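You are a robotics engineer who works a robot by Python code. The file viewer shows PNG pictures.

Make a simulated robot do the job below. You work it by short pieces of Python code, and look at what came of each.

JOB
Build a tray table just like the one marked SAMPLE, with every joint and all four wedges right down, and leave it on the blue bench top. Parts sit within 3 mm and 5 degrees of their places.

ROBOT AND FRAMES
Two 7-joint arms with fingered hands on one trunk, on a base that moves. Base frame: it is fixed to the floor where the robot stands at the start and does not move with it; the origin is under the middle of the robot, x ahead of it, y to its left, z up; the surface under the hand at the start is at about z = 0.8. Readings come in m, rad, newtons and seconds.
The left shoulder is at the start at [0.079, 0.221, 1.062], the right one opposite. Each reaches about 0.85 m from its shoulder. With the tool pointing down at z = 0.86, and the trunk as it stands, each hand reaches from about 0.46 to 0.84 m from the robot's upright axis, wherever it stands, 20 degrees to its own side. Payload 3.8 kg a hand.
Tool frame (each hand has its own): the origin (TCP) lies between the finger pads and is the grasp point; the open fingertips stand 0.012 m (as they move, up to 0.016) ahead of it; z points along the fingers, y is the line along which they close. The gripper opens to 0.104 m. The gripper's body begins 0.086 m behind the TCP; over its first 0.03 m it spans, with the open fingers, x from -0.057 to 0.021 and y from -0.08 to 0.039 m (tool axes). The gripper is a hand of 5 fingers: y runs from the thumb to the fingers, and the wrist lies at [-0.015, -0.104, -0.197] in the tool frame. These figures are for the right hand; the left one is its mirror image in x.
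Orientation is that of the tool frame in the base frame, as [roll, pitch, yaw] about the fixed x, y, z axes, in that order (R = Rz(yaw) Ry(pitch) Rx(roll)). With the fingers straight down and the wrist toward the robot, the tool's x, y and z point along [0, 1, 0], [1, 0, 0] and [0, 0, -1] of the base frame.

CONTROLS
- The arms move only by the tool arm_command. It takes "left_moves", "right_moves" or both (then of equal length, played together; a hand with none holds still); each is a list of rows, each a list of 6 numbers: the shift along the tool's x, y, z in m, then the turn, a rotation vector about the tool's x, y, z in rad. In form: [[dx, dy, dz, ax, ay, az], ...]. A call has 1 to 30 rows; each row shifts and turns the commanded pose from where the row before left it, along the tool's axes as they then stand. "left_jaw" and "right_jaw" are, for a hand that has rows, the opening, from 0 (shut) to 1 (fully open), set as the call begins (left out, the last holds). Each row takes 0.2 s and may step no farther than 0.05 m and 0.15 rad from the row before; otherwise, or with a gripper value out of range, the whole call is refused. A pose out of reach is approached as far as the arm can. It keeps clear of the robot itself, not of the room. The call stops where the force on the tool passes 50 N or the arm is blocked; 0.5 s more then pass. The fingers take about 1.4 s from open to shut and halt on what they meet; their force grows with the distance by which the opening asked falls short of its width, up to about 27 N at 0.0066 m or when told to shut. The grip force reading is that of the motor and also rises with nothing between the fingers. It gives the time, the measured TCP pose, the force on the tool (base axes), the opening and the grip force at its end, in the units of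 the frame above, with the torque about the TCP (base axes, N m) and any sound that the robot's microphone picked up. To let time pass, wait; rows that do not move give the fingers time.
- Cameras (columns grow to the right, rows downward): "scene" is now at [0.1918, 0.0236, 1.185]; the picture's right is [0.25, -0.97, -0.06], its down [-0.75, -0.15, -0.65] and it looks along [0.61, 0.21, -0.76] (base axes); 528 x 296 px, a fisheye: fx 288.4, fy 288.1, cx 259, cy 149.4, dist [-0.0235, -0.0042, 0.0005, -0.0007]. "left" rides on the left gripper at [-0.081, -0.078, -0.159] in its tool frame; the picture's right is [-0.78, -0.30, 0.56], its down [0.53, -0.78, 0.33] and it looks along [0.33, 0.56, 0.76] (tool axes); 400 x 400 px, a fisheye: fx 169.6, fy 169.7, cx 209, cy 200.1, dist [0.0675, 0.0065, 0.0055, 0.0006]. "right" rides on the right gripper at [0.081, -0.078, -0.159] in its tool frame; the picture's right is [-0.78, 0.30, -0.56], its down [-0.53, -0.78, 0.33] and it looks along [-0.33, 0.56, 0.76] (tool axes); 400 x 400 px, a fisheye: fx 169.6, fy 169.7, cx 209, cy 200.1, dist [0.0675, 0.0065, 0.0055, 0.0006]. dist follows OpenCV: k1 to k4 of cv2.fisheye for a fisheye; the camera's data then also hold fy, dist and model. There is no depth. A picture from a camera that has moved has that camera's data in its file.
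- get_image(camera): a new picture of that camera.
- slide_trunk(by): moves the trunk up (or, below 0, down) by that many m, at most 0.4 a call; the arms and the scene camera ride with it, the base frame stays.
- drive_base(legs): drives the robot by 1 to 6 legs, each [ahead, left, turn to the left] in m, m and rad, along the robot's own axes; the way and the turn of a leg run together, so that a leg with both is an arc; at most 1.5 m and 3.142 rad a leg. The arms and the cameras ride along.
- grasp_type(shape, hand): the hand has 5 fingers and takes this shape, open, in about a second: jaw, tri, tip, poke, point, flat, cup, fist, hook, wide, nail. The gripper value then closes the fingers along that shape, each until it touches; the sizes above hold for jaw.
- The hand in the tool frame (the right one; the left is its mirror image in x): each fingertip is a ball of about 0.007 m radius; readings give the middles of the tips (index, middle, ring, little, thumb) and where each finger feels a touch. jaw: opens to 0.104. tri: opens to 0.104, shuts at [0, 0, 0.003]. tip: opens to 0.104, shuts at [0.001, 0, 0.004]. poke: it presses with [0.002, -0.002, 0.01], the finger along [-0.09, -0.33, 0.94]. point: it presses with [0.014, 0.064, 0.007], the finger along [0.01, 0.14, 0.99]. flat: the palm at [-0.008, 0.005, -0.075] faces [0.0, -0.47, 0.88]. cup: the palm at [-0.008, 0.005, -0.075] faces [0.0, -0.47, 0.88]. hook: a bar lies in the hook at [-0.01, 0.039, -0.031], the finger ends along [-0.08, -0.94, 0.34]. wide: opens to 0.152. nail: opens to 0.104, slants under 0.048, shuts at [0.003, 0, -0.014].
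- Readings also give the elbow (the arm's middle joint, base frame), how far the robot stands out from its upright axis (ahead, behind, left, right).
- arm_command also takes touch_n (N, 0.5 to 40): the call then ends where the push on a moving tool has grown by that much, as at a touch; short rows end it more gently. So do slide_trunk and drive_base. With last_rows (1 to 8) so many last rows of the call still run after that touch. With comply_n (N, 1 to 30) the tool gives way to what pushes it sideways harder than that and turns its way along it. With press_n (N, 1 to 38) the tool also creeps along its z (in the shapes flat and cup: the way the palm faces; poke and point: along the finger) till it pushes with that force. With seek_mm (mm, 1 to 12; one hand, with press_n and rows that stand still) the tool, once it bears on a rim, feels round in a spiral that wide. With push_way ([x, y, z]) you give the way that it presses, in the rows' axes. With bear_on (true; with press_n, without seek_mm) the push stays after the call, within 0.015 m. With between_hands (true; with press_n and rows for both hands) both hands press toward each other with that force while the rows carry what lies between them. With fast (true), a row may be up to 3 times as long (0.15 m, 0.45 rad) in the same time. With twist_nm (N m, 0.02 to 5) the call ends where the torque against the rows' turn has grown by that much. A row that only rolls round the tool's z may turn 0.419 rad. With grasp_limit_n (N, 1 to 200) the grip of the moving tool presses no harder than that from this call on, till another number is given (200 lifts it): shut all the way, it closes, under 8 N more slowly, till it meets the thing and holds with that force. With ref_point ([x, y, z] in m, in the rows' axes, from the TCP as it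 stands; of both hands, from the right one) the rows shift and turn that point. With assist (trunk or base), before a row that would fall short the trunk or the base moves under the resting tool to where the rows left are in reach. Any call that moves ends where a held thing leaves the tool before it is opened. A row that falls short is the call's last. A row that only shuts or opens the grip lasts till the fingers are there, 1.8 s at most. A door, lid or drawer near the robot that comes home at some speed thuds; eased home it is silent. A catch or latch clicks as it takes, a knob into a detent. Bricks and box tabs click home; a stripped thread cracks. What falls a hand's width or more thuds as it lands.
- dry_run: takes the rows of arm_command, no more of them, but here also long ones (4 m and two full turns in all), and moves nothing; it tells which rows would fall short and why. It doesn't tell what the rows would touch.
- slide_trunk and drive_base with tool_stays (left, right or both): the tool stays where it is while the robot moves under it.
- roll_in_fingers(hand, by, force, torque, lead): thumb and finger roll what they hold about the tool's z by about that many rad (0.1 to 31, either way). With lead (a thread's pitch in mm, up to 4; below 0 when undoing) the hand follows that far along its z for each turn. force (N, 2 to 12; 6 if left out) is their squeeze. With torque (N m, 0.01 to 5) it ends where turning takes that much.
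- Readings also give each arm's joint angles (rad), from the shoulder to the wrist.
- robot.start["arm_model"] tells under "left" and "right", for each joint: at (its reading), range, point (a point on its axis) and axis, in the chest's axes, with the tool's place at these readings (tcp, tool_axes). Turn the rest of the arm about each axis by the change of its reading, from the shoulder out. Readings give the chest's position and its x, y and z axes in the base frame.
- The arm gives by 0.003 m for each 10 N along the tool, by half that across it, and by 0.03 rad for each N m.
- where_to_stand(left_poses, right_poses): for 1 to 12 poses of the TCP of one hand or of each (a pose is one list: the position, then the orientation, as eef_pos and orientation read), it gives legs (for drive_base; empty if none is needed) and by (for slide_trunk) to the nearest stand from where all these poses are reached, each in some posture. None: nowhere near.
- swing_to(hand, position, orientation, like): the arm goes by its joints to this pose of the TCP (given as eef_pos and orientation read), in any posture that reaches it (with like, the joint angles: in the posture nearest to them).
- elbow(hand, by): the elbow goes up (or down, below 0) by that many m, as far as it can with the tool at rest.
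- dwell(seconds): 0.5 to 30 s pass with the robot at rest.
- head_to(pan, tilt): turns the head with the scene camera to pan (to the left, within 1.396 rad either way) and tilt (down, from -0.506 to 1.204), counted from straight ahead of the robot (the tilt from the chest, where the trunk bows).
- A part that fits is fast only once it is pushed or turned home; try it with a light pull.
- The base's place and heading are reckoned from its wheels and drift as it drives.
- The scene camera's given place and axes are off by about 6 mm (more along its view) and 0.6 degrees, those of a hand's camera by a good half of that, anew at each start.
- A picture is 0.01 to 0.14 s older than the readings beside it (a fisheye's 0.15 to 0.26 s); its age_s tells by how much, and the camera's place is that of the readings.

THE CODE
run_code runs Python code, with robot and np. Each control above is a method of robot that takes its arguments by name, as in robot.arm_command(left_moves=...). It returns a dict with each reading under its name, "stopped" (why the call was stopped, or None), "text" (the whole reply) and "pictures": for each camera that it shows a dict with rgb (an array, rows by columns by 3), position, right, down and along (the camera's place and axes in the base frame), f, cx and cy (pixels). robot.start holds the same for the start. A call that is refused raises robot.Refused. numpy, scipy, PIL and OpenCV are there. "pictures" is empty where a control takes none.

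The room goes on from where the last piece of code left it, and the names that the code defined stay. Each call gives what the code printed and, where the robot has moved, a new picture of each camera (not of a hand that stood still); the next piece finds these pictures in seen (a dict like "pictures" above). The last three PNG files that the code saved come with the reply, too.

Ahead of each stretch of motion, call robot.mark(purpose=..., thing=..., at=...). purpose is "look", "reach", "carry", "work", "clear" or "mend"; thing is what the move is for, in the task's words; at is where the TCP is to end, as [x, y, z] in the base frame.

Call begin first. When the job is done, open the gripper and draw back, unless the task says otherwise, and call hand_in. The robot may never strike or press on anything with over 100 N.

Request:
begin()

```text
The code runs in /workdir/runs/start0.
time: 0.0
left_eef_pos: [0.4816, 0.1803, 1.0881]
left_orientation: [3.141, 0.001, 1.57]
left_contact_force: [0.0, -0.3, -0.4]
left_ft_torque: [0.05, -0.03, -0.03]
left_opening: 0.1039
left_grip_force: 0.1
left_shape: jaw
left_fingertips: [[-0.0056, 0.0569, 0.0036], [0.0103, 0.06, 0.0032], [0.0282, 0.0601, 0.0002], [0.0429, 0.0574, -0.0194], [0.0002, -0.0592, 0.0015]]
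left_joint angles: [1.705, 0.815, -0.7, 2.051, 1.222, -2.011, 0.934]
left_elbow: [0.2958, 0.4205, 1.0633]
right_eef_pos: [0.4975, -0.2162, 1.0801]
right_orientation: [-3.141, 0.0, 1.571]
right_contact_force: [-0.1, 0.1, 0.3]
right_ft_torque: [0.02, 0.0, -0.01]
right_opening: 0.1036
right_grip_force: 0.1
right_shape: jaw
right_fingertips: [[0.0053, 0.0581, 0.0034], [-0.0116, 0.0599, 0.0043], [-0.028, 0.059, -0.0001], [-0.0437, 0.0562, -0.0184], [0.0, -0.059, 0.0022]]
right_joint angles: [0.047, 2.232, 0.672, 2.023, 1.854, -1.148, 0.855]
right_elbow: [0.1425, -0.4421, 1.2489]
trunk travel left (down, up): [-0.15, 0.306]
robot x, y, heading: [-0.0018, 0.0006, -0.003]
stands out: [0.573, 0.316, 0.499, 0.52]
chest position: [0.0407, -0.0, 1.0729]
chest axes: [[0.97, 0.0, -0.243], [0.0, 1.0, 0.0], [0.243, 0.0, 0.97]]
head pan, tilt: [0.26, 0.63]
at 0 s; pictures: scene, right, left
```

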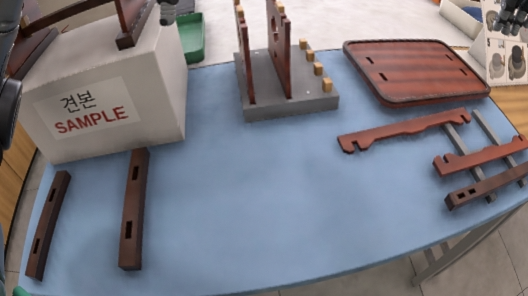

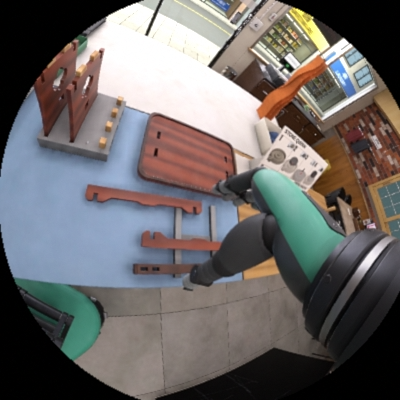

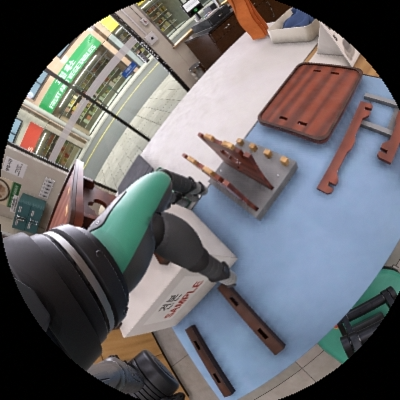

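```python
import cv2, json, os
from PIL import Image
print(os.getcwd())
print(robot.start.keys())
for k,v in robot.start.items():
    if k not in ('pictures','text'):
        print(k, v)
for n,p in robot.start['pictures'].items():
    print(n, {k:(v if k!='rgb' else v.shape) for k,v in p.items()})
def save(p,name,s=3,crop=None):
    im = p['rgb'] if isinstance(p,dict) else p
    if crop: im = im[crop[1]:crop[3],crop[0]:crop[2]]
    im = cv2.resize(np.ascontiguousarray(im),None,fx=s,fy=s,interpolation=cv2.INTER_CUBIC)
    Image.fromarray(im).save(name)
P0=robot.start['pictures']
save(P0['scene'],'s0.png',3); save(P0['left'],'l0.png',3); save(P0['right'],'r0.png',3)
```

```text
/workdir/runs/start0
dict_keys(['stopped', 'text', 'time', 'left_eef_pos', 'left_orientation', 'left_contact_force', 'left_ft_torque', 'left_opening', 'left_grip_force', 'left_shape', 'left_fingertips', 'left_joint angles', 'left_elbow', 'right_eef_pos', 'right_orientation', 'right_contact_force', 'right_ft_torque', 'right_opening', 'right_grip_force', 'right_shape', 'right_fingertips', 'right_joint angles', 'right_elbow', 'trunk travel left (down, up)', 'robot x, y, heading', 'stands out', 'chest position', 'chest axes', 'head pan, tilt', 'pictures', 'arm_model'])
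stopped None
time 0.0
left_eef_pos [0.4816, 0.1803, 1.0881]
left_orientation [3.141, 0.001, 1.57]
left_contact_force [0.0, -0.3, -0.4]
left_ft_torque [0.05, -0.03, -0.03]
left_opening 0.1039
left_grip_force 0.1
left_shape jaw
left_fingertips [[-0.0056, 0.0569, 0.0036], [0.0103, 0.06, 0.0032], [0.0282, 0.0601, 0.0002], [0.0429, 0.0574, -0.0194], [0.0002, -0.0592, 0.0015]]
left_joint angles [1.705, 0.815, -0.7, 2.051, 1.222, -2.011, 0.934]
left_elbow [0.2958, 0.4205, 1.0633]
right_eef_pos [0.4975, -0.2162, 1.0801]
right_orientation [-3.141, 0.0, 1.571]
right_contact_force [-0.1, 0.1, 0.3]
right_ft_torque [0.02, 0.0, -0.01]
right_opening 0.1036
right_grip_force 0.1
right_shape jaw
right_fingertips [[0.0053, 0.0581, 0.0034], [-0.0116, 0.0599, 0.0043], [-0.028, 0.059, -0.0001], [-0.0437, 0.0562, -0.0184], [0.0, -0.059, 0.0022]]
right_joint angles [0.047, 2.232, 0.672, 2.023, 1.854, -1.148, 0.855]
right_elbow [0.1425, -0.4421, 1.2489]
trunk travel left (down, up) [-0.15, 0.306]
robot x, y, heading [-0.0018, 0.0006, -0.003]
stands out [0.573, 0.316, 0.499, 0.52]
chest position [0.0407, -0.0, 1.0729]
chest axes [[0.97, 0.0, -0.243], [0.0, 1.0, 0.0], [0.243, 0.0, 0.97]]
head pan, tilt [0.26, 0.63]
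arm_model {'left': {'at': [1.70449, 0.81594, -0.69953, 2.05094, 1.22225, -2.0101, 0.93427], 'range': [[-1.15192, 2.96706], [-0.40143, 2.56563], [-2.56563, 2.56563], [0.03491, 2.51327], [-2.86234, 2.86234], [-2.00713, 2.00713], [-3.00197, 3.00197]], 'point': [[0.0396, 0.1521, 0.0002], [0.0396, 0.2211, 0.0002], [0.0991, 0.2849, 0.0082], [0.2487, 0.4208, 0.0512], [0.2723, 0.3575, 0.1368], [0.274, 0.1952, 0.2898], [0.3168, 0.1952, 0.2552]], 'axis': [[0.0, -1.0, 0.0], [-0.1336, 0.0, 0.991], [-0.6791, -0.7284, -0.0915], [0.6383, -0.5243, -0.5636], [-0.0078, 0.7277, -0.6858], [-0.5054, -0.5947, -0.6253], [-0.7776, -0.0002, 0.6287]], 'slides': [False, False, False, False, False, False, False], 'tcp': [0.4232, 0.1802, 0.1238], 'tool_axes': [[-0.0004, 1.0, -0.0002], [0.9701, 0.0004, 0.2427], [0.2427, -0.0001, -0.9701]]}, 'right': {'at': [0.04677, 2.23175, 0.67178, 2.02231, 1.85354, -1.14773, 0.85539], 'range': [[-1.15192, 2.96706], [-0.40143, 2.56563], [-2.56563, 2.56563], [0.03491, 2.51327], [-2.86234, 2.86234], [-2.00713, 2.00713], [-3.00197, 3.00197]], 'point': [[0.0396, -0.1521, 0.0002], [0.0396, -0.2211, 0.0002], [0.0371, -0.2903, 0.0539], [0.0536, -0.4403, 0.1949], [0.1356, -0.3842, 0.2398], [0.2907, -0.2307, 0.286], [0.3335, -0.2307, 0.2514]], 'axis': [[0.0, -1.0, 0.0], [-0.9989, 0.0, -0.0471], [-0.0289, -0.7894, 0.6132], [-0.6508, 0.4805, 0.5878], [0.6953, 0.6882, 0.2072], [0.4745, -0.6561, 0.5869], [0.7777, 0.0002, -0.6286]], 'slides': [False, False, False, False, False, False, False], 'tcp': [0.4399, -0.2156, 0.12], 'tool_axes': [[0.0, 1.0, 0.0003], [0.9701, 0.0, 0.2428], [0.2428, 0.0003, -0.9701]]}}
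scene {'position': array([0.1918, 0.0236, 1.185 ]), 'right': array([ 0.2488, -0.9665, -0.0623]), 'down': array([-0.7487, -0.1511, -0.6455]), 'along': array([ 0.6144,  0.2073, -0.7612]), 'f': 288.4, 'cx': 259.0, 'cy': 149.4, 'fy': 288.1, 'dist': array([-0.0235, -0.0042,  0.0005, -0.0007]), 'model': 'fisheye', 'age_s': 0.202, 'rgb': (296, 528, 3)}
right {'position': array([ 0.4192, -0.1353,  1.2401]), 'right': array([ 0.2964, -0.7765,  0.556 ]), 'down': array([-0.7774, -0.5344, -0.3318]), 'along': array([ 0.5548, -0.3339, -0.762 ]), 'f': 169.6, 'cx': 209.0, 'cy': 200.1, 'fy': 169.7, 'dist': array([0.0675, 0.0065, 0.0055, 0.0006]), 'model': 'fisheye', 'age_s': 0.226, 'rgb': (400, 400, 3)}
left {'position': array([0.4033, 0.0982, 1.2481]), 'right': array([-0.2964, -0.7766, -0.5559]), 'down': array([-0.7764,  0.5349, -0.3333]), 'along': array([ 0.5563,  0.3329, -0.7615]), 'f': 169.6, 'cx': 209.0, 'cy': 200.1, 'fy': 169.7, 'dist': array([0.0675, 0.0065, 0.0055, 0.0006]), 'model': 'fisheye', 'age_s': 0.244, 'rgb': (400, 400, 3)}
at 0 s; pictures: s0.png, l0.png, r0.png
```

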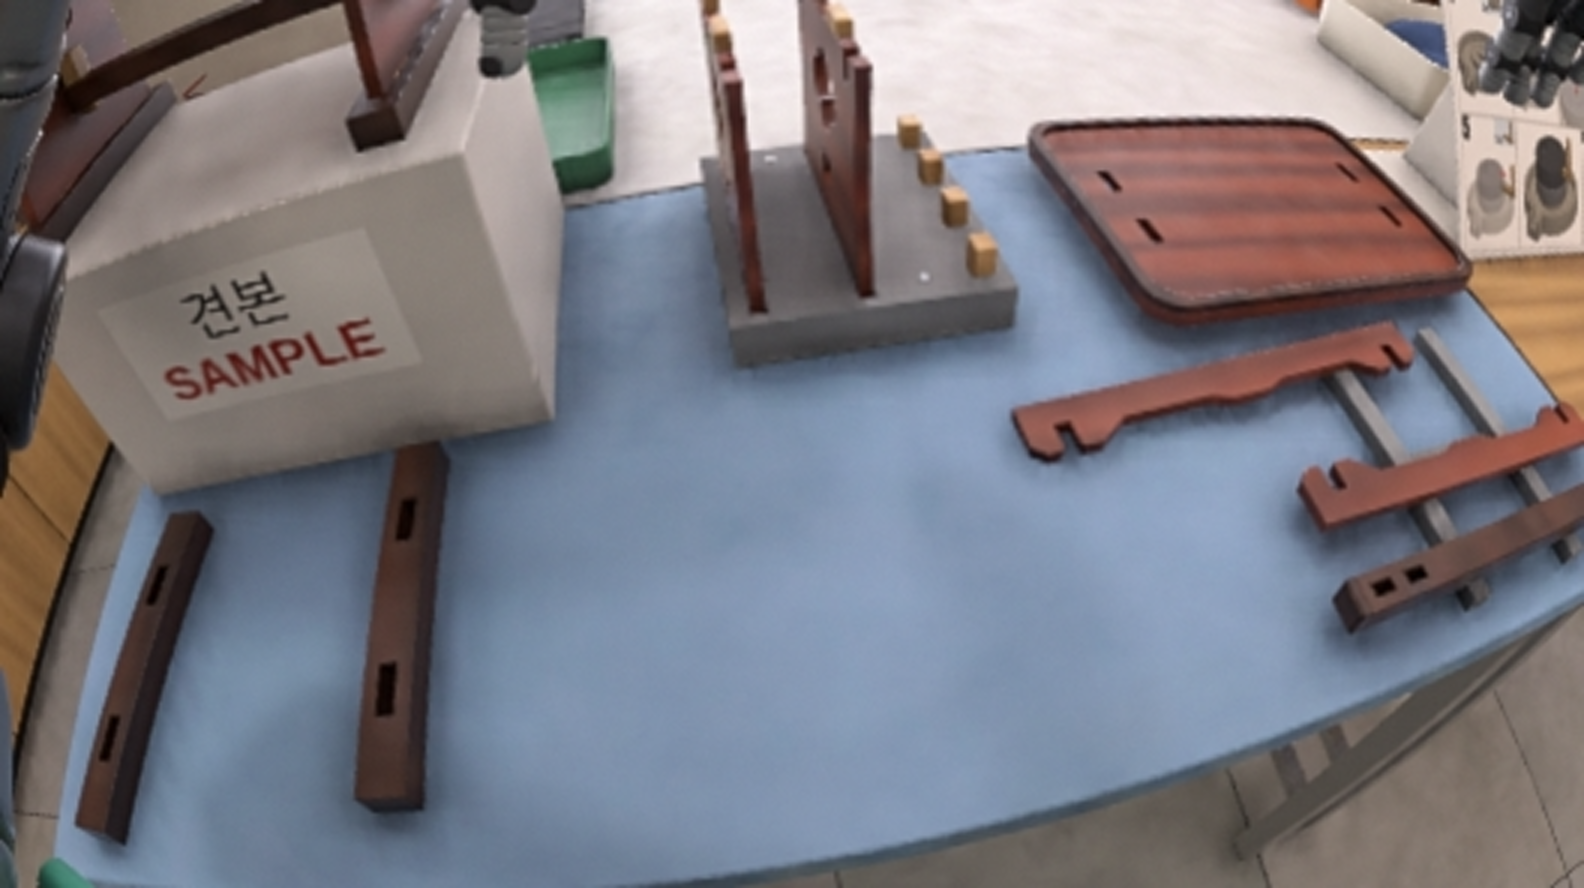

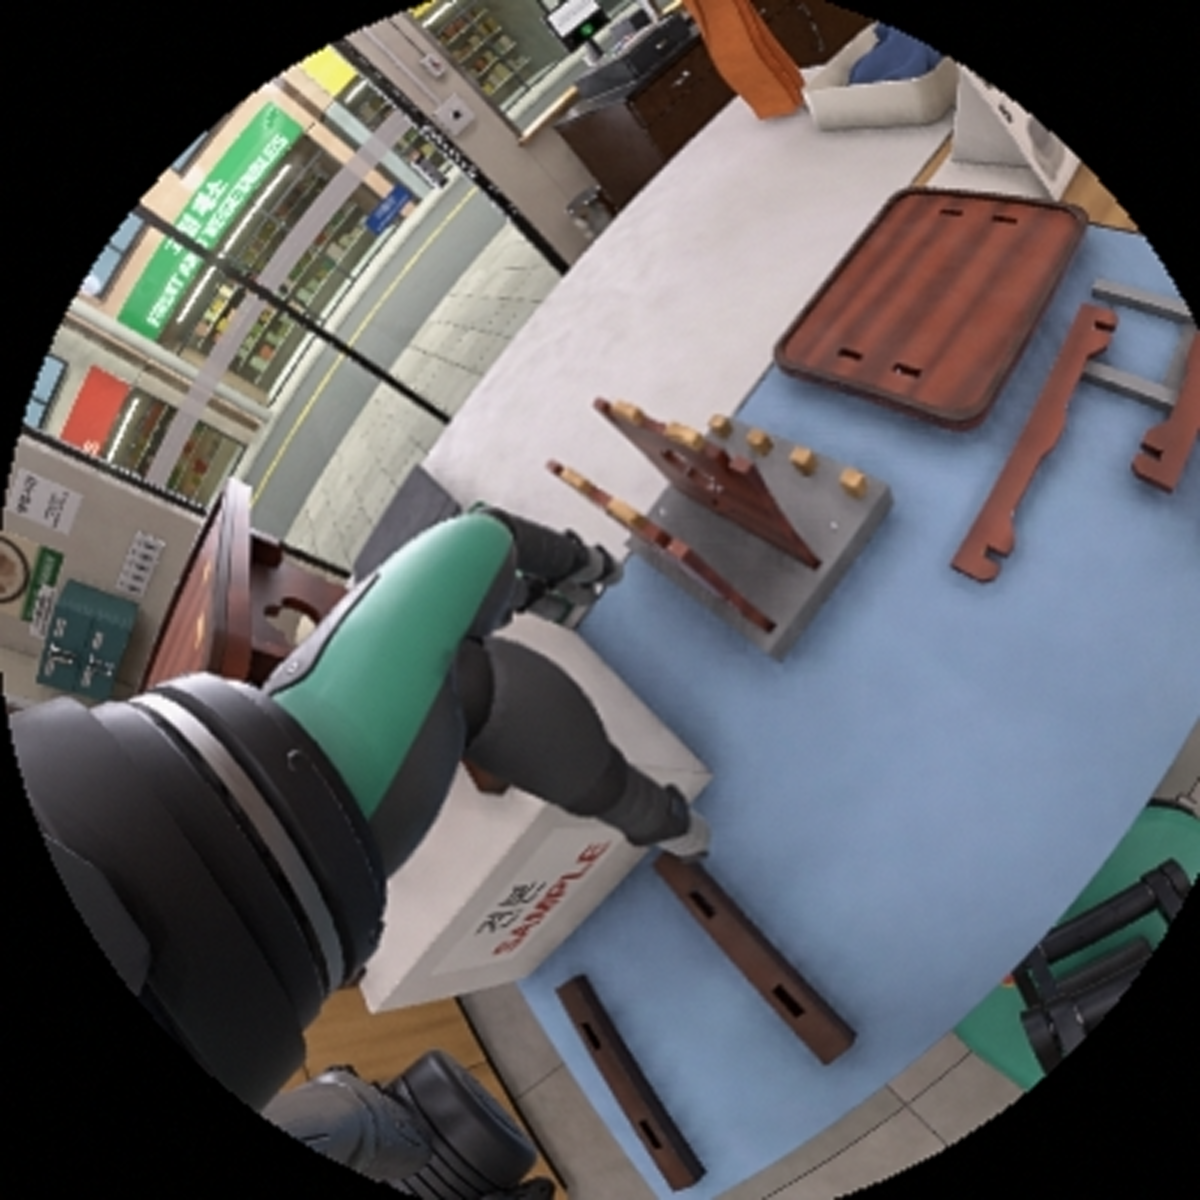

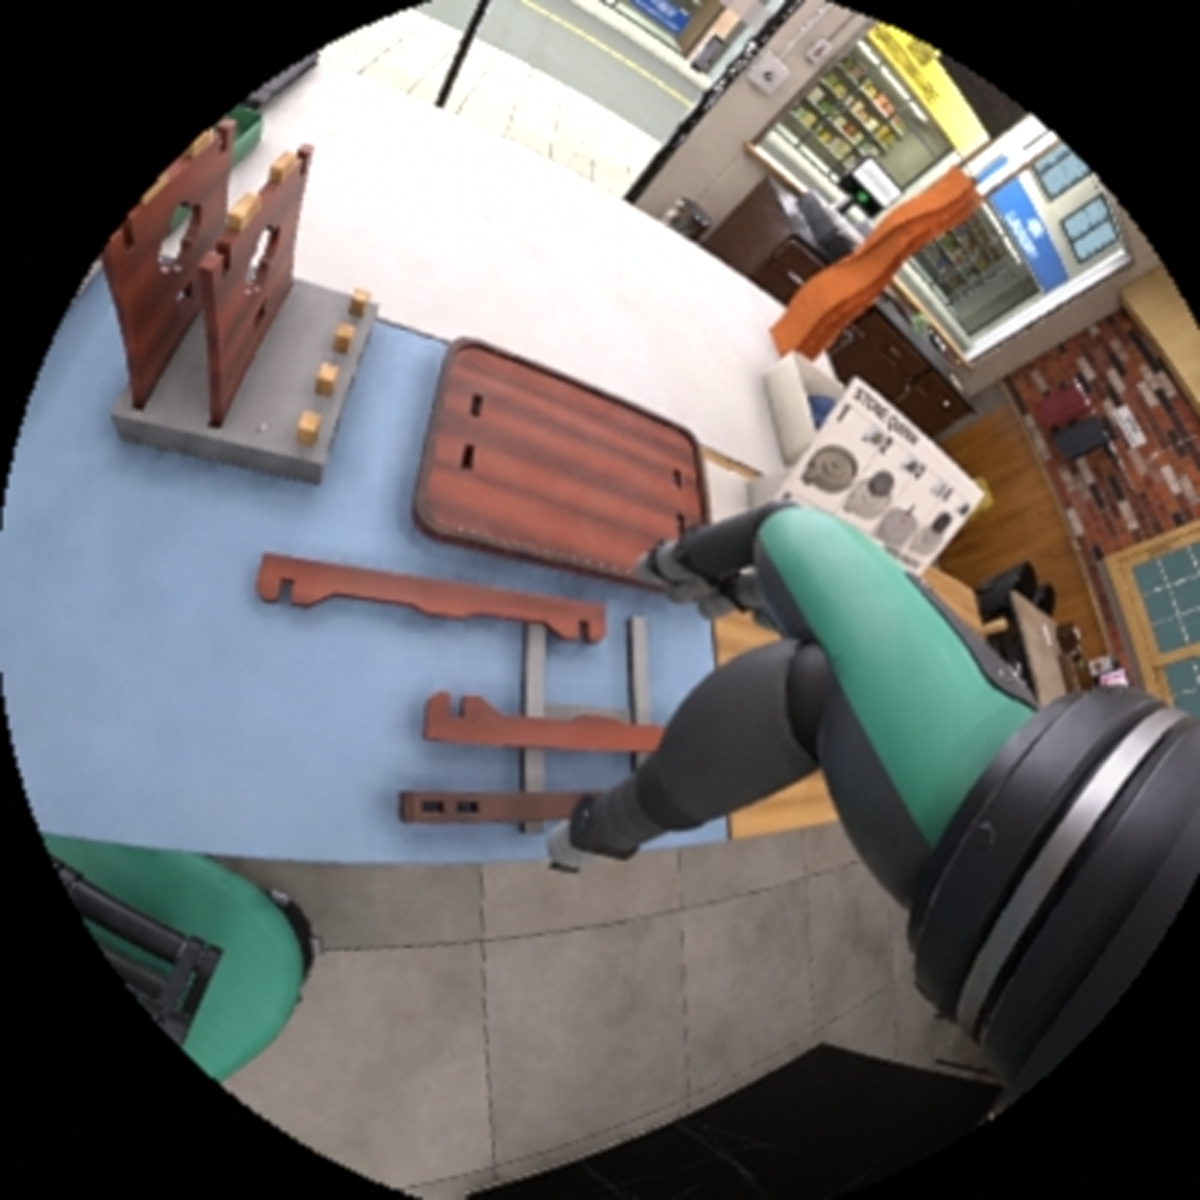

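```python
robot.mark(purpose="look", thing="SAMPLE tray table", at=[0.4816,0.1803,1.0881])
r=robot.head_to(pan=0.6, tilt=0.1)
print(r['text'])
ALL={}
def shot(cam,name=None,n=1,s=3):
    ps=[robot.get_image(camera=cam)['pictures'][cam] for i in range(n)]
    p=dict(ps[-1])
    if n>1:
        p['rgb']=np.clip(np.mean([q['rgb'].astype(float) for q in ps],axis=0),0,255).astype(np.uint8)
    if name:
        ALL[name]=p; save(p,name+'.png',s)
    return p
ALL['s0']=P0['scene'];ALL['l0']=P0['left'];ALL['r0']=P0['right']
p=shot('scene','s1',4)
print({k:v for k,v in p.items() if k!='rgb'})
```

```text
time: 1.4
left_eef_pos: [0.4815, 0.1803, 1.0881]
left_orientation: [3.141, 0.001, 1.57]
left_contact_force: [-0.1, -0.2, -0.2]
left_ft_torque: [-0.01, -0.02, -0.01]
left_opening: 0.1039
left_grip_force: 0.0
left_shape: jaw
left_fingertips: [[-0.0056, 0.0569, 0.0036], [0.0103, 0.06, 0.0032], [0.0282, 0.0601, 0.0002], [0.0429, 0.0574, -0.0194], [0.0002, -0.0592, 0.0015]]
left_joint angles: [1.705, 0.817, -0.7, 2.051, 1.222, -2.011, 0.934]
left_elbow: [0.2958, 0.4205, 1.0633]
right_eef_pos: [0.4975, -0.2162, 1.0802]
right_orientation: [-3.141, 0.0, 1.571]
right_contact_force: [-0.9, 0.9, 0.1]
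right_ft_torque: [-0.02, 0.0, 0.0]
right_opening: 0.1036
right_grip_force: 0.1
right_shape: jaw
right_fingertips: [[0.0053, 0.0581, 0.0034], [-0.0116, 0.0599, 0.0043], [-0.028, 0.059, -0.0001], [-0.0437, 0.0562, -0.0184], [0.0, -0.059, 0.0022]]
right_joint angles: [0.047, 2.232, 0.672, 2.023, 1.854, -1.148, 0.855]
right_elbow: [0.1425, -0.4421, 1.2489]
trunk travel left (down, up): [-0.15, 0.306]
robot x, y, heading: [-0.0018, 0.0006, -0.003]
stands out: [0.573, 0.316, 0.499, 0.52]
chest position: [0.0407, -0.0, 1.0729]
chest axes: [[0.97, 0.0, -0.243], [0.0, 1.0, 0.0], [0.243, 0.0, 0.97]]
head pan, tilt: [0.599, 0.099]
{'position': array([0.1963, 0.0551, 1.2371]), 'right': array([ 0.5467, -0.8261, -0.1369]), 'down': array([-0.3213, -0.056 , -0.9453]), 'along': array([ 0.7732,  0.5608, -0.296 ]), 'f': 288.4, 'cx': 259.0, 'cy': 149.4, 'fy': 288.1, 'dist': array([-0.0235, -0.0042,  0.0005, -0.0007]), 'model': 'fisheye', 'age_s': 0.187}
at 1 s; pictures: scene, s1.png
```

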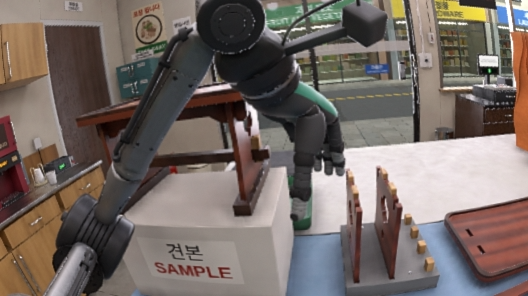

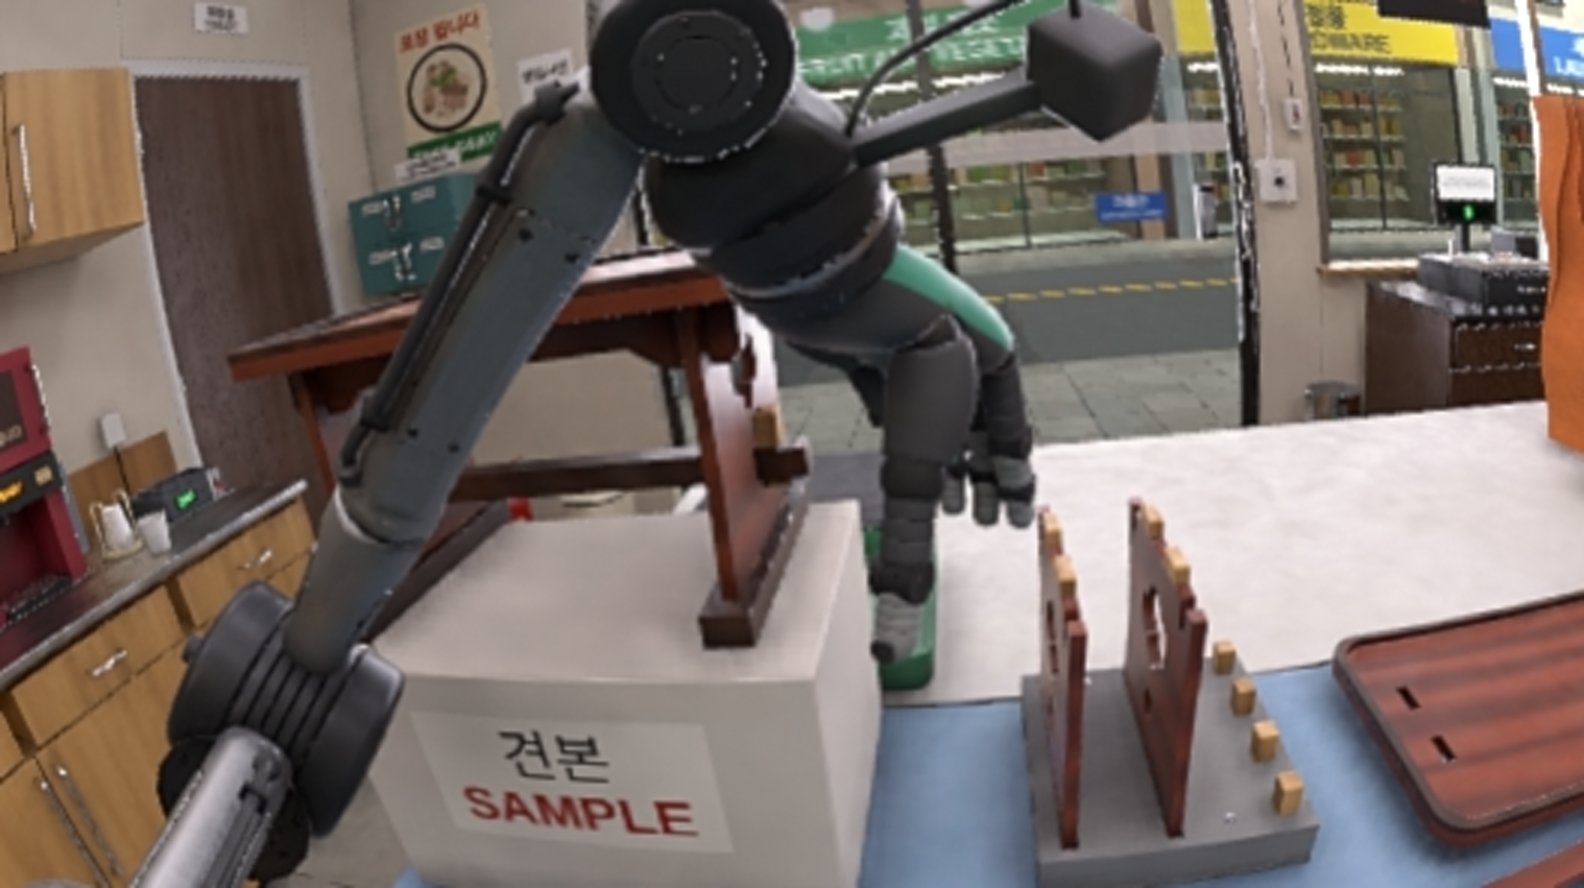

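```python
from scipy.spatial.transform import Rotation as Rot
from scipy.optimize import least_squares
def camR(p): 
    R=np.array([p['right'],p['down'],p['along']],float).T
    u,s,vt=np.linalg.svd(R); return u@vt
def proj(p,X):
    X=np.asarray(X,float); c=(X-np.asarray(p['position']))@camR(p)
    r=np.hypot(c[...,0],c[...,1]); th=np.arctan2(r,c[...,2]); k=p['dist']
    td=th*(1+k[0]*th**2+k[1]*th**4+k[2]*th**6+k[3]*th**8)
    s=td/np.maximum(r,1e-12)
    return np.stack([p['f']*c[...,0]*s+p['cx'],p['fy']*c[...,1]*s+p['cy']],-1)
def ray(p,uv):
    uv=np.asarray(uv,float); x=(uv[...,0]-p['cx'])/p['f']; y=(uv[...,1]-p['cy'])/p['fy']
    td=np.hypot(x,y); th=td.copy(); k=p['dist']
    for i in range(20):
        f=th*(1+k[0]*th**2+k[1]*th**4+k[2]*th**6+k[3]*th**8)-td
        d=1+3*k[0]*th**2+5*k[1]*th**4+7*k[2]*th**6+9*k[3]*th**8
        th=th-f/d
    s=np.sin(th)/np.maximum(td,1e-12)
    return np.stack([x*s,y*s,np.cos(th)],-1)@camR(p).T
def onz(p,uv,z):
    d=ray(p,uv); o=np.asarray(p['position']); t=(z-o[2])/d[...,2]
    return o+d*t[...,None]
def tri(obs):
    A=np.zeros((3,3));b=np.zeros(3)
    for p,uv in obs:
        d=ray(p,uv);M=np.eye(3)-np.outer(d,d);A+=M;b+=M@np.asarray(p['position'])
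    X=np.linalg.solve(A,b)
    return X,[np.round(proj(p,X)-np.asarray(uv),1) for p,uv in obs]
def U(x,y,s=3,o=(0,0)): return np.array([(x+0.5)/s-0.5+o[0],(y+0.5)/s-0.5+o[1]])
def plane_view(p,origin,ex,ey,rx,ry,res=0.0005,grid=0.02,name=None):
    # columns along ex over rx, rows along ey over ry
    a=np.arange(rx[0],rx[1],res*np.sign(rx[1]-rx[0])); b=np.arange(ry[0],ry[1],res*np.sign(ry[1]-ry[0]))
    A,B=np.meshgrid(a,b)
    X=np.asarray(origin)+A[...,None]*np.asarray(ex)+B[...,None]*np.asarray(ey)
    uv=proj(p,X).astype(np.float32)
    im=cv2.remap(p['rgb'],uv[...,0],uv[...,1],cv2.INTER_CUBIC)
    if grid:
        ov=im.copy()
        for g in np.arange(np.ceil(min(rx)/grid)*grid,max(rx),grid):
            c=int(round(abs(g-rx[0])/res)); cv2.line(ov,(c,0),(c,im.shape[0]),(255,255,0),1)
        for g in np.arange(np.ceil(min(ry)/grid)*grid,max(ry),grid):
            c=int(round(abs(g-ry[0])/res)); cv2.line(ov,(0,c),(im.shape[1],c),(255,255,0),1)
        im=cv2.addWeighted(im,0.78,ov,0.22,0)
        for g in np.arange(np.ceil(min(rx)/grid)*grid,max(rx),grid):
            c=int(round(abs(g-rx[0])/res)); cv2.putText(im,'%d'%round(g*1000),(c-12,12),0,0.38,(255,255,255),1,cv2.LINE_AA)
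        for g in np.arange(np.ceil(min(ry)/grid)*grid,max(ry),grid):
            c=int(round(abs(g-ry[0])/res)); cv2.putText(im,'%d'%round(g*1000),(0,c+4),0,0.38,(255,255,255),1,cv2.LINE_AA)
    if name: Image.fromarray(im).save(name)
    return im
def top(p,z,xr,yr,res=0.0005,grid=0.02,name=None):
    return plane_view(p,[0,0,z],[0,1,0],[1,0,0],(max(yr),min(yr)),(max(xr),min(xr)),res,grid,name)
robot.mark(purpose="look", thing="parts on the bench", at=[0.4975,-0.2162,1.0801])
r=robot.head_to(pan=-0.5, tilt=0.6)
p=shot('scene','s2',4)
```

```text
at 3 s; pictures: scene, s2.png
```

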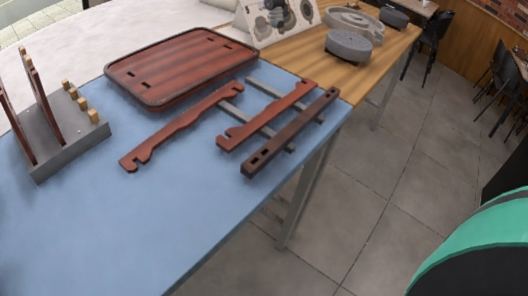

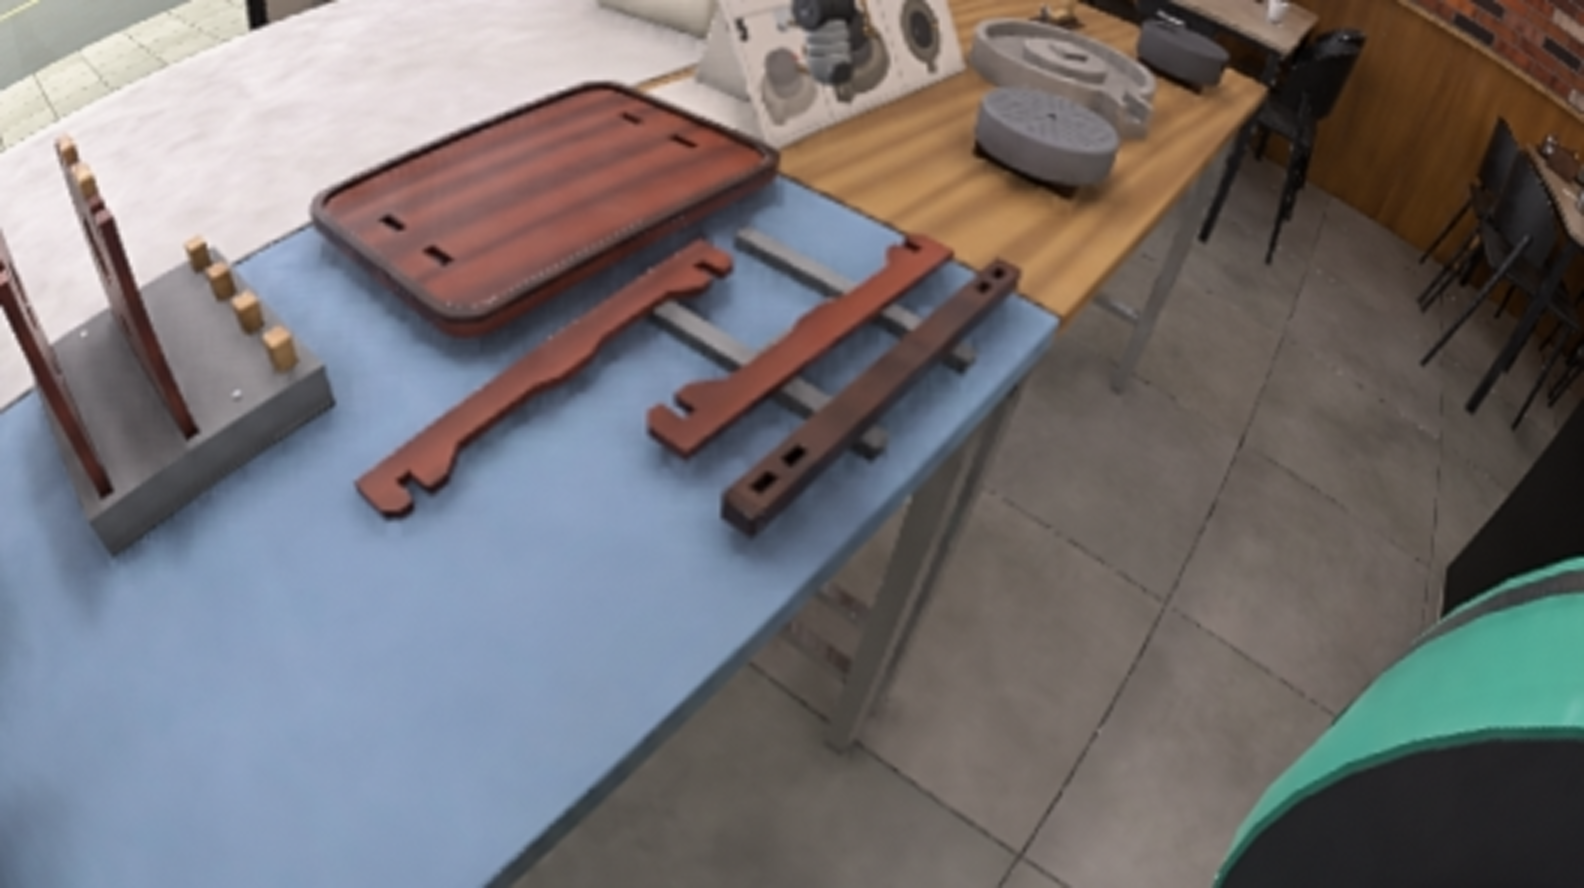

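```python
l=shot('left','l0',8); r_=shot('right','r0',8)
s0=ALL['s0'];s1=ALL['s1'];s2=ALL['s2'];l0=ALL['l0'];r0=ALL['r0']
def T(name,*obs):
    X,e=tri([(ALL[k],U(x,y)) for k,x,y in obs]); print(name,np.round(X,4),e); return X
T('rack FR bottom',('s0',1012,325),('s2',333,403),('r0',319,483),('l0',892,508))
T('rack FR top',('s0',1017,288),('s2',325,364),('r0',322,465),('l0',889,487))
T('rack FL bottom',('s0',738,365),('s2',113,555),('r0',121,439),('l0',779,659))
T('dot',('s0',924,276),('s2',237,395),('r0',263,427),('l0',833,525),('s1',1230,818))
T('dot2',('s0',770,159),('s2',84,333),('s1',1088,681))
T('tray hole NL',('s0',1149,230),('s2',437,255),('r0',468,457),('l0',907,370),('s1',1442,748))
T('tray hole FL',('s0',1110,182),('s2',392,222),('r0',477,405),('l0',850,354),('s1',1408,697))
T('tray hole NR',('s0',1391,215),('s2',683,140),('l0',1005,219))
T('tray hole FR',('s0',1348,171),('s2',631,118),('r0',678,479),('l0',952,212))
T('str h1',('s0',1384,585),('s2',763,482),('r0',432,806))
T('str h2',('s0',1417,573),('s2',794,455),('r0',467,806))
T('wedge1',('s0',981,242),('s2',277,338),('r0',309,421),('l0',853,476),('s1',1288,780))
T('footR near hole',('s0',387,688),('l0',788,997))
T('footR far hole',('s0',406,519),('l0',703,903))
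T('footL near hole',('s0',109,738),('l0',651,1132))
T('footL far hole',('s0',157,584),('l0',588,1035))
T('apron1 corner',('s0',1011,411),('s2',356,483),('r0',263,554),('l0',951,564))
T('apron2 corner',('s0',1322,521),('s2',686,446),('r0',426,736),('l0',1170,487))
```

```text
rack FR bottom [0.6501 0.0031 0.7922] [array([-1.4, -0.4]), array([-0.4, -1.5]), array([0.3, 2. ]), array([-0.4, -0.1])]
rack FR top [0.6496 0.0014 0.8267] [array([-0.2, -0.7]), array([-0.9, -1.2]), array([0.6, 1.8]), array([-0.5,  0.6])]
rack FL bottom [0.5746 0.1757 0.7938] [array([-0.6, -0.9]), array([-0.6, -2.2]), array([1.5, 1.6]), array([-0.3,  1.9])]
dot [0.6456 0.0642 0.8288] [array([-0.4, -0.6]), array([-0.3, -2.4]), array([1. , 2.4]), array([0.1, 1.2]), array([-1.5, -0.7])]
dot2 [0.7801 0.2044 0.8264] [array([ 0.2, -0.4]), array([ 0.2, -0.8]), array([-0.7,  1. ])]
tray hole NL [ 0.7544 -0.0993  0.8213] [array([-0.1, -0.6]), array([ 0.3, -2.2]), array([0.3, 1.8]), array([-0.3,  0.8]), array([-1.3,  0.2])]
tray hole FL [ 0.821  -0.0715  0.8205] [array([-0.2, -1.1]), array([ 0.3, -2. ]), array([0.3, 2. ]), array([-0.2,  0.6]), array([-1.5,  0.3])]
tray hole NR [ 0.864  -0.3528  0.8196] [array([-0.4,  0.6]), array([ 0.5, -1.5]), array([-0. ,  0.6])]
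tray hole FR [ 0.9331 -0.3252  0.8189] [array([-0.6,  0.3]), array([ 0.5, -2.1]), array([-0.3,  1.3]), array([-0.7,  0.4])]
str h1 [ 0.4502 -0.224   0.828 ] [array([-1.6,  0.4]), array([ 0.4, -1.4]), array([0.2, 0.7])]
str h2 [ 0.4621 -0.2503  0.8275] [array([-1.7,  0.3]), array([ 0.3, -1.3]), array([0.3, 0.9])]
wedge1 [0.6626 0.0278 0.8519] [array([ 0.4, -1.1]), array([-0.5, -2.6]), array([0.8, 2.4]), array([-0.7,  1.7]), array([-0.9,  0.1])]
footR near hole [0.2989 0.2875 0.8029] [array([1.4, 0.1]), array([-0.6,  0.7])]
footR far hole [0.4014 0.3304 0.8053] [array([0.9, 0.1]), array([-0.4,  0.4])]
footL near hole [0.1947 0.4701 0.803 ] [array([1. , 0.2]), array([-0.5,  0.5])]
footL far hole [0.3041 0.5088 0.8009] [array([-0.2, -0. ]), array([ 0.1, -0.1])]
apron1 corner [ 0.5624 -0.0031  0.8006] [array([-0.3, -1. ]), array([-0.7, -1.4]), array([1.1, 1.4]), array([-0.4,  1.5])]
apron2 corner [ 0.5017 -0.1987  0.8142] [array([-0.2, -0.4]), array([-0.5, -0.6]), array([0.9, 0.3]), array([0.1, 1.1])]
at 3 s; pictures: l0.png, r0.png
```

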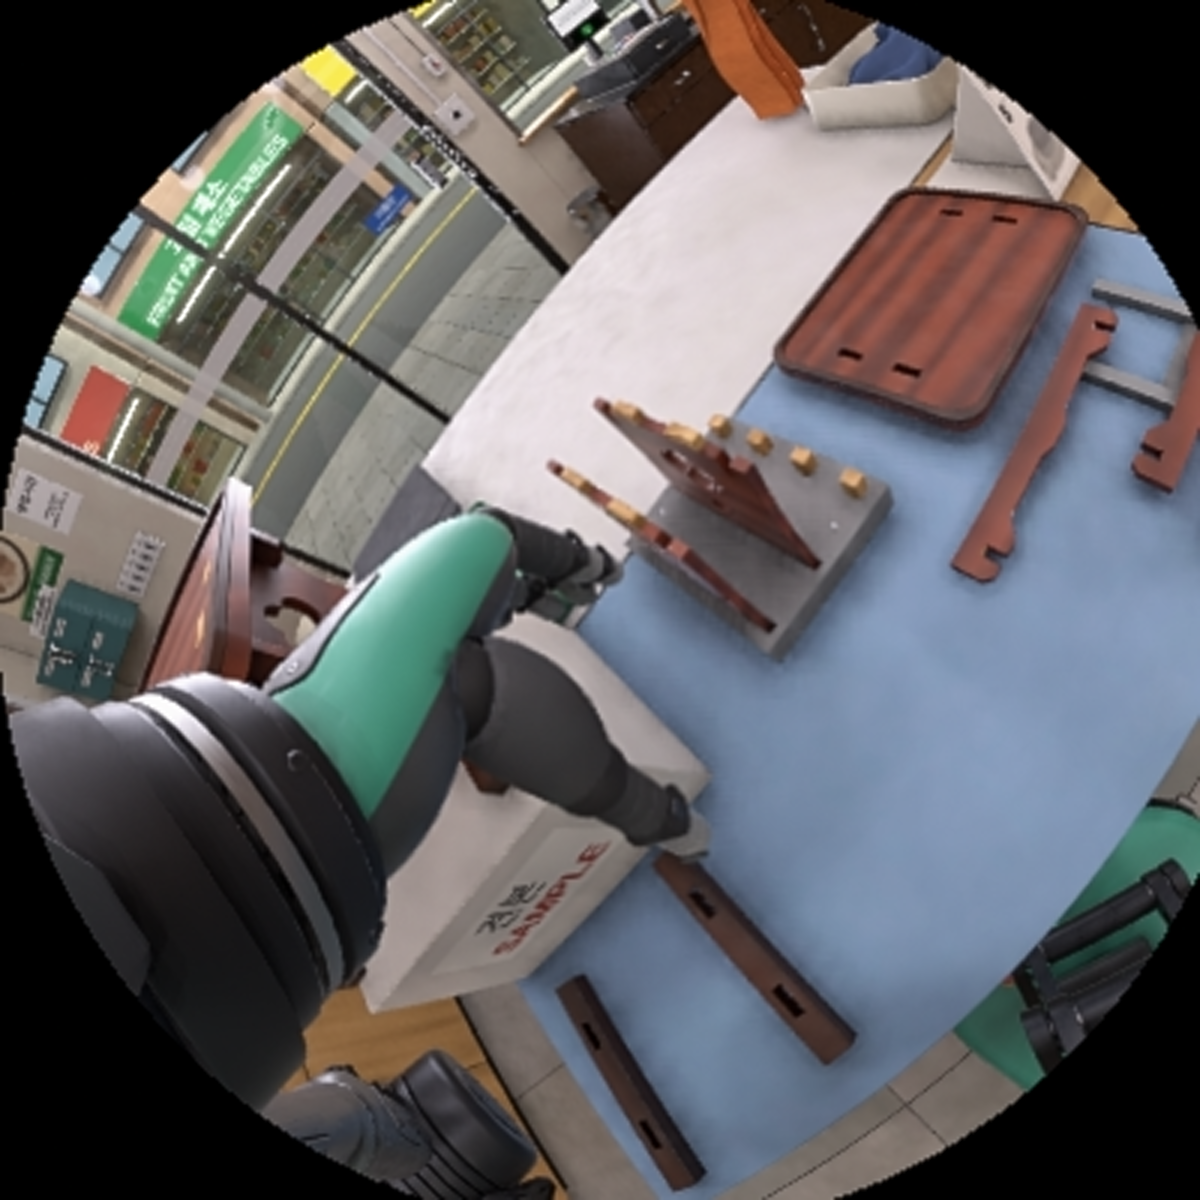

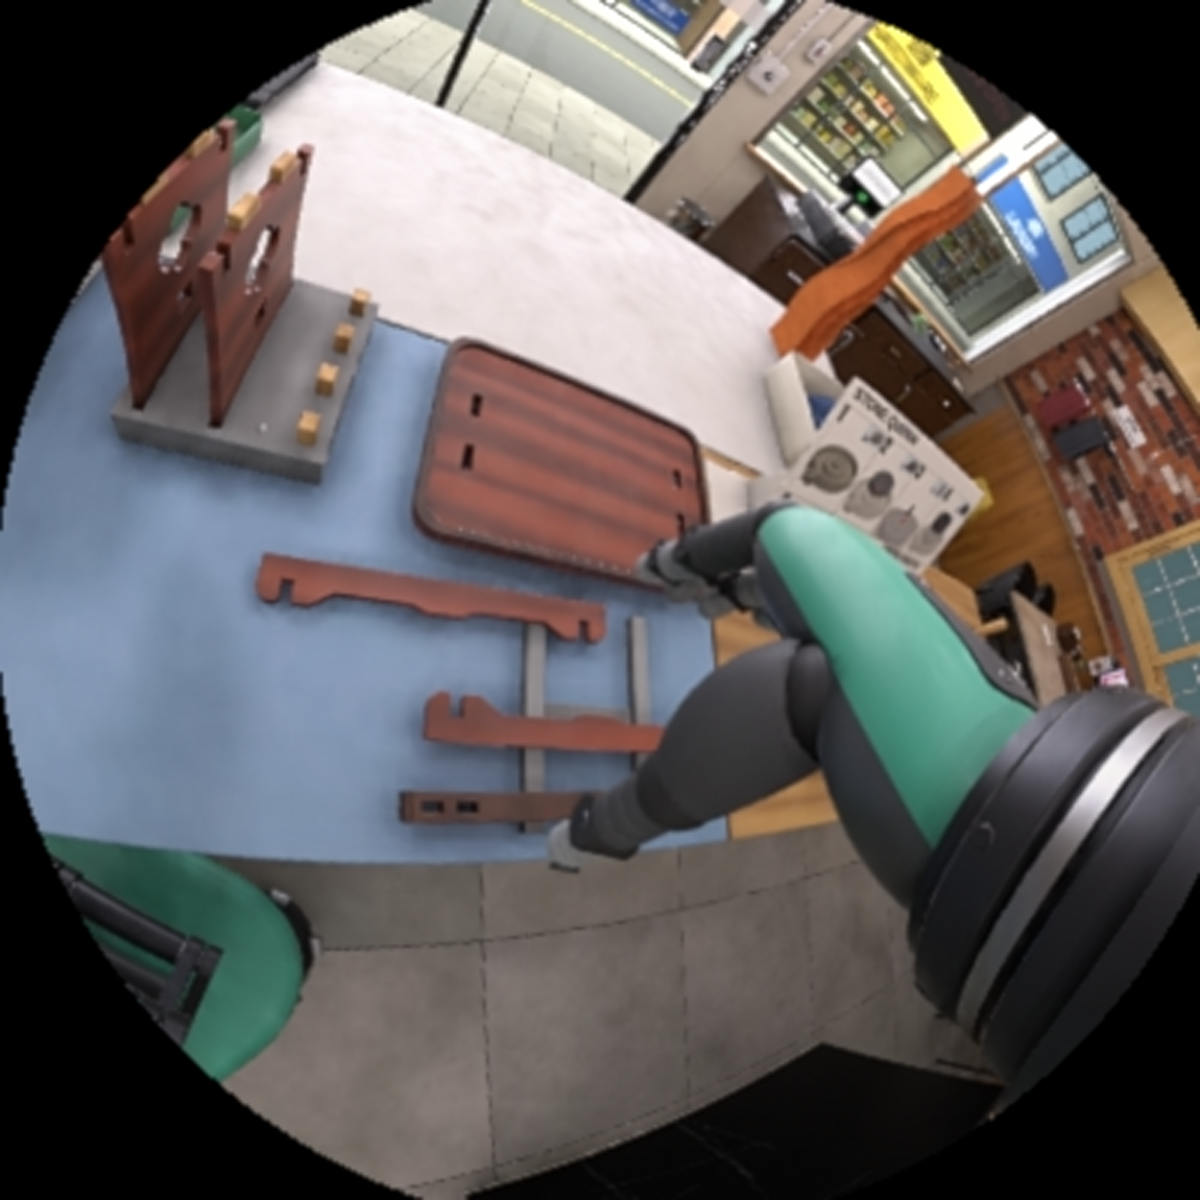

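```python
for k,pts in [('s0',[(700,880),(1000,815),(1300,715),(1580,590)]),('s2',[(490,885),(750,640),(1055,335)]),('r0',[(100,838),(400,862),(725,840)]),('l0',[(730,1195),(1000,985),(1195,735)])]:
    X=np.array([onz(ALL[k],U(*q),0.795) for q in pts]); print(k,np.round(X,3)); d=X[-1]-X[0]; print(np.degrees(np.arctan2(d[0],-d[1])))
th=np.radians(23.5)
eu=np.array([np.cos(th),np.sin(th),0]); ev=np.array([-np.sin(th),np.cos(th),0]); ez=np.array([0,0,1.])
def topb(p,z,ur,vr,res=0.001,grid=0.05,name=None):
    return plane_view(p,[0,0,z],ev,eu,(max(vr),min(vr)),(max(ur),min(ur)),res,grid,name)
topb(s0,0.80,(0.2,0.95),(0.5,-0.85),name='a.png');topb(l0,0.80,(0.2,0.95),(0.5,-0.85),name='b.png');topb(r0,0.80,(0.2,0.95),(0.5,-0.85),name='c.png')
```

```text
s0 [[ 0.254  0.101  0.795]
 [ 0.313 -0.025  0.795]
 [ 0.385 -0.182  0.795]
 [ 0.493 -0.442  0.795]]
23.73940740247467
s2 [[ 0.302 -0.01   0.795]
 [ 0.376 -0.181  0.795]
 [ 0.52  -0.528  0.795]]
22.84727515913193
r0 [[ 0.31  -0.014  0.795]
 [ 0.401 -0.225  0.795]
 [ 0.542 -0.551  0.795]]
23.29642034081115
l0 [[ 0.121  0.411  0.795]
 [ 0.249  0.125  0.795]
 [ 0.34  -0.092  0.795]]
23.492570231105006
at 3 s; pictures: a.png, b.png, c.png
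```

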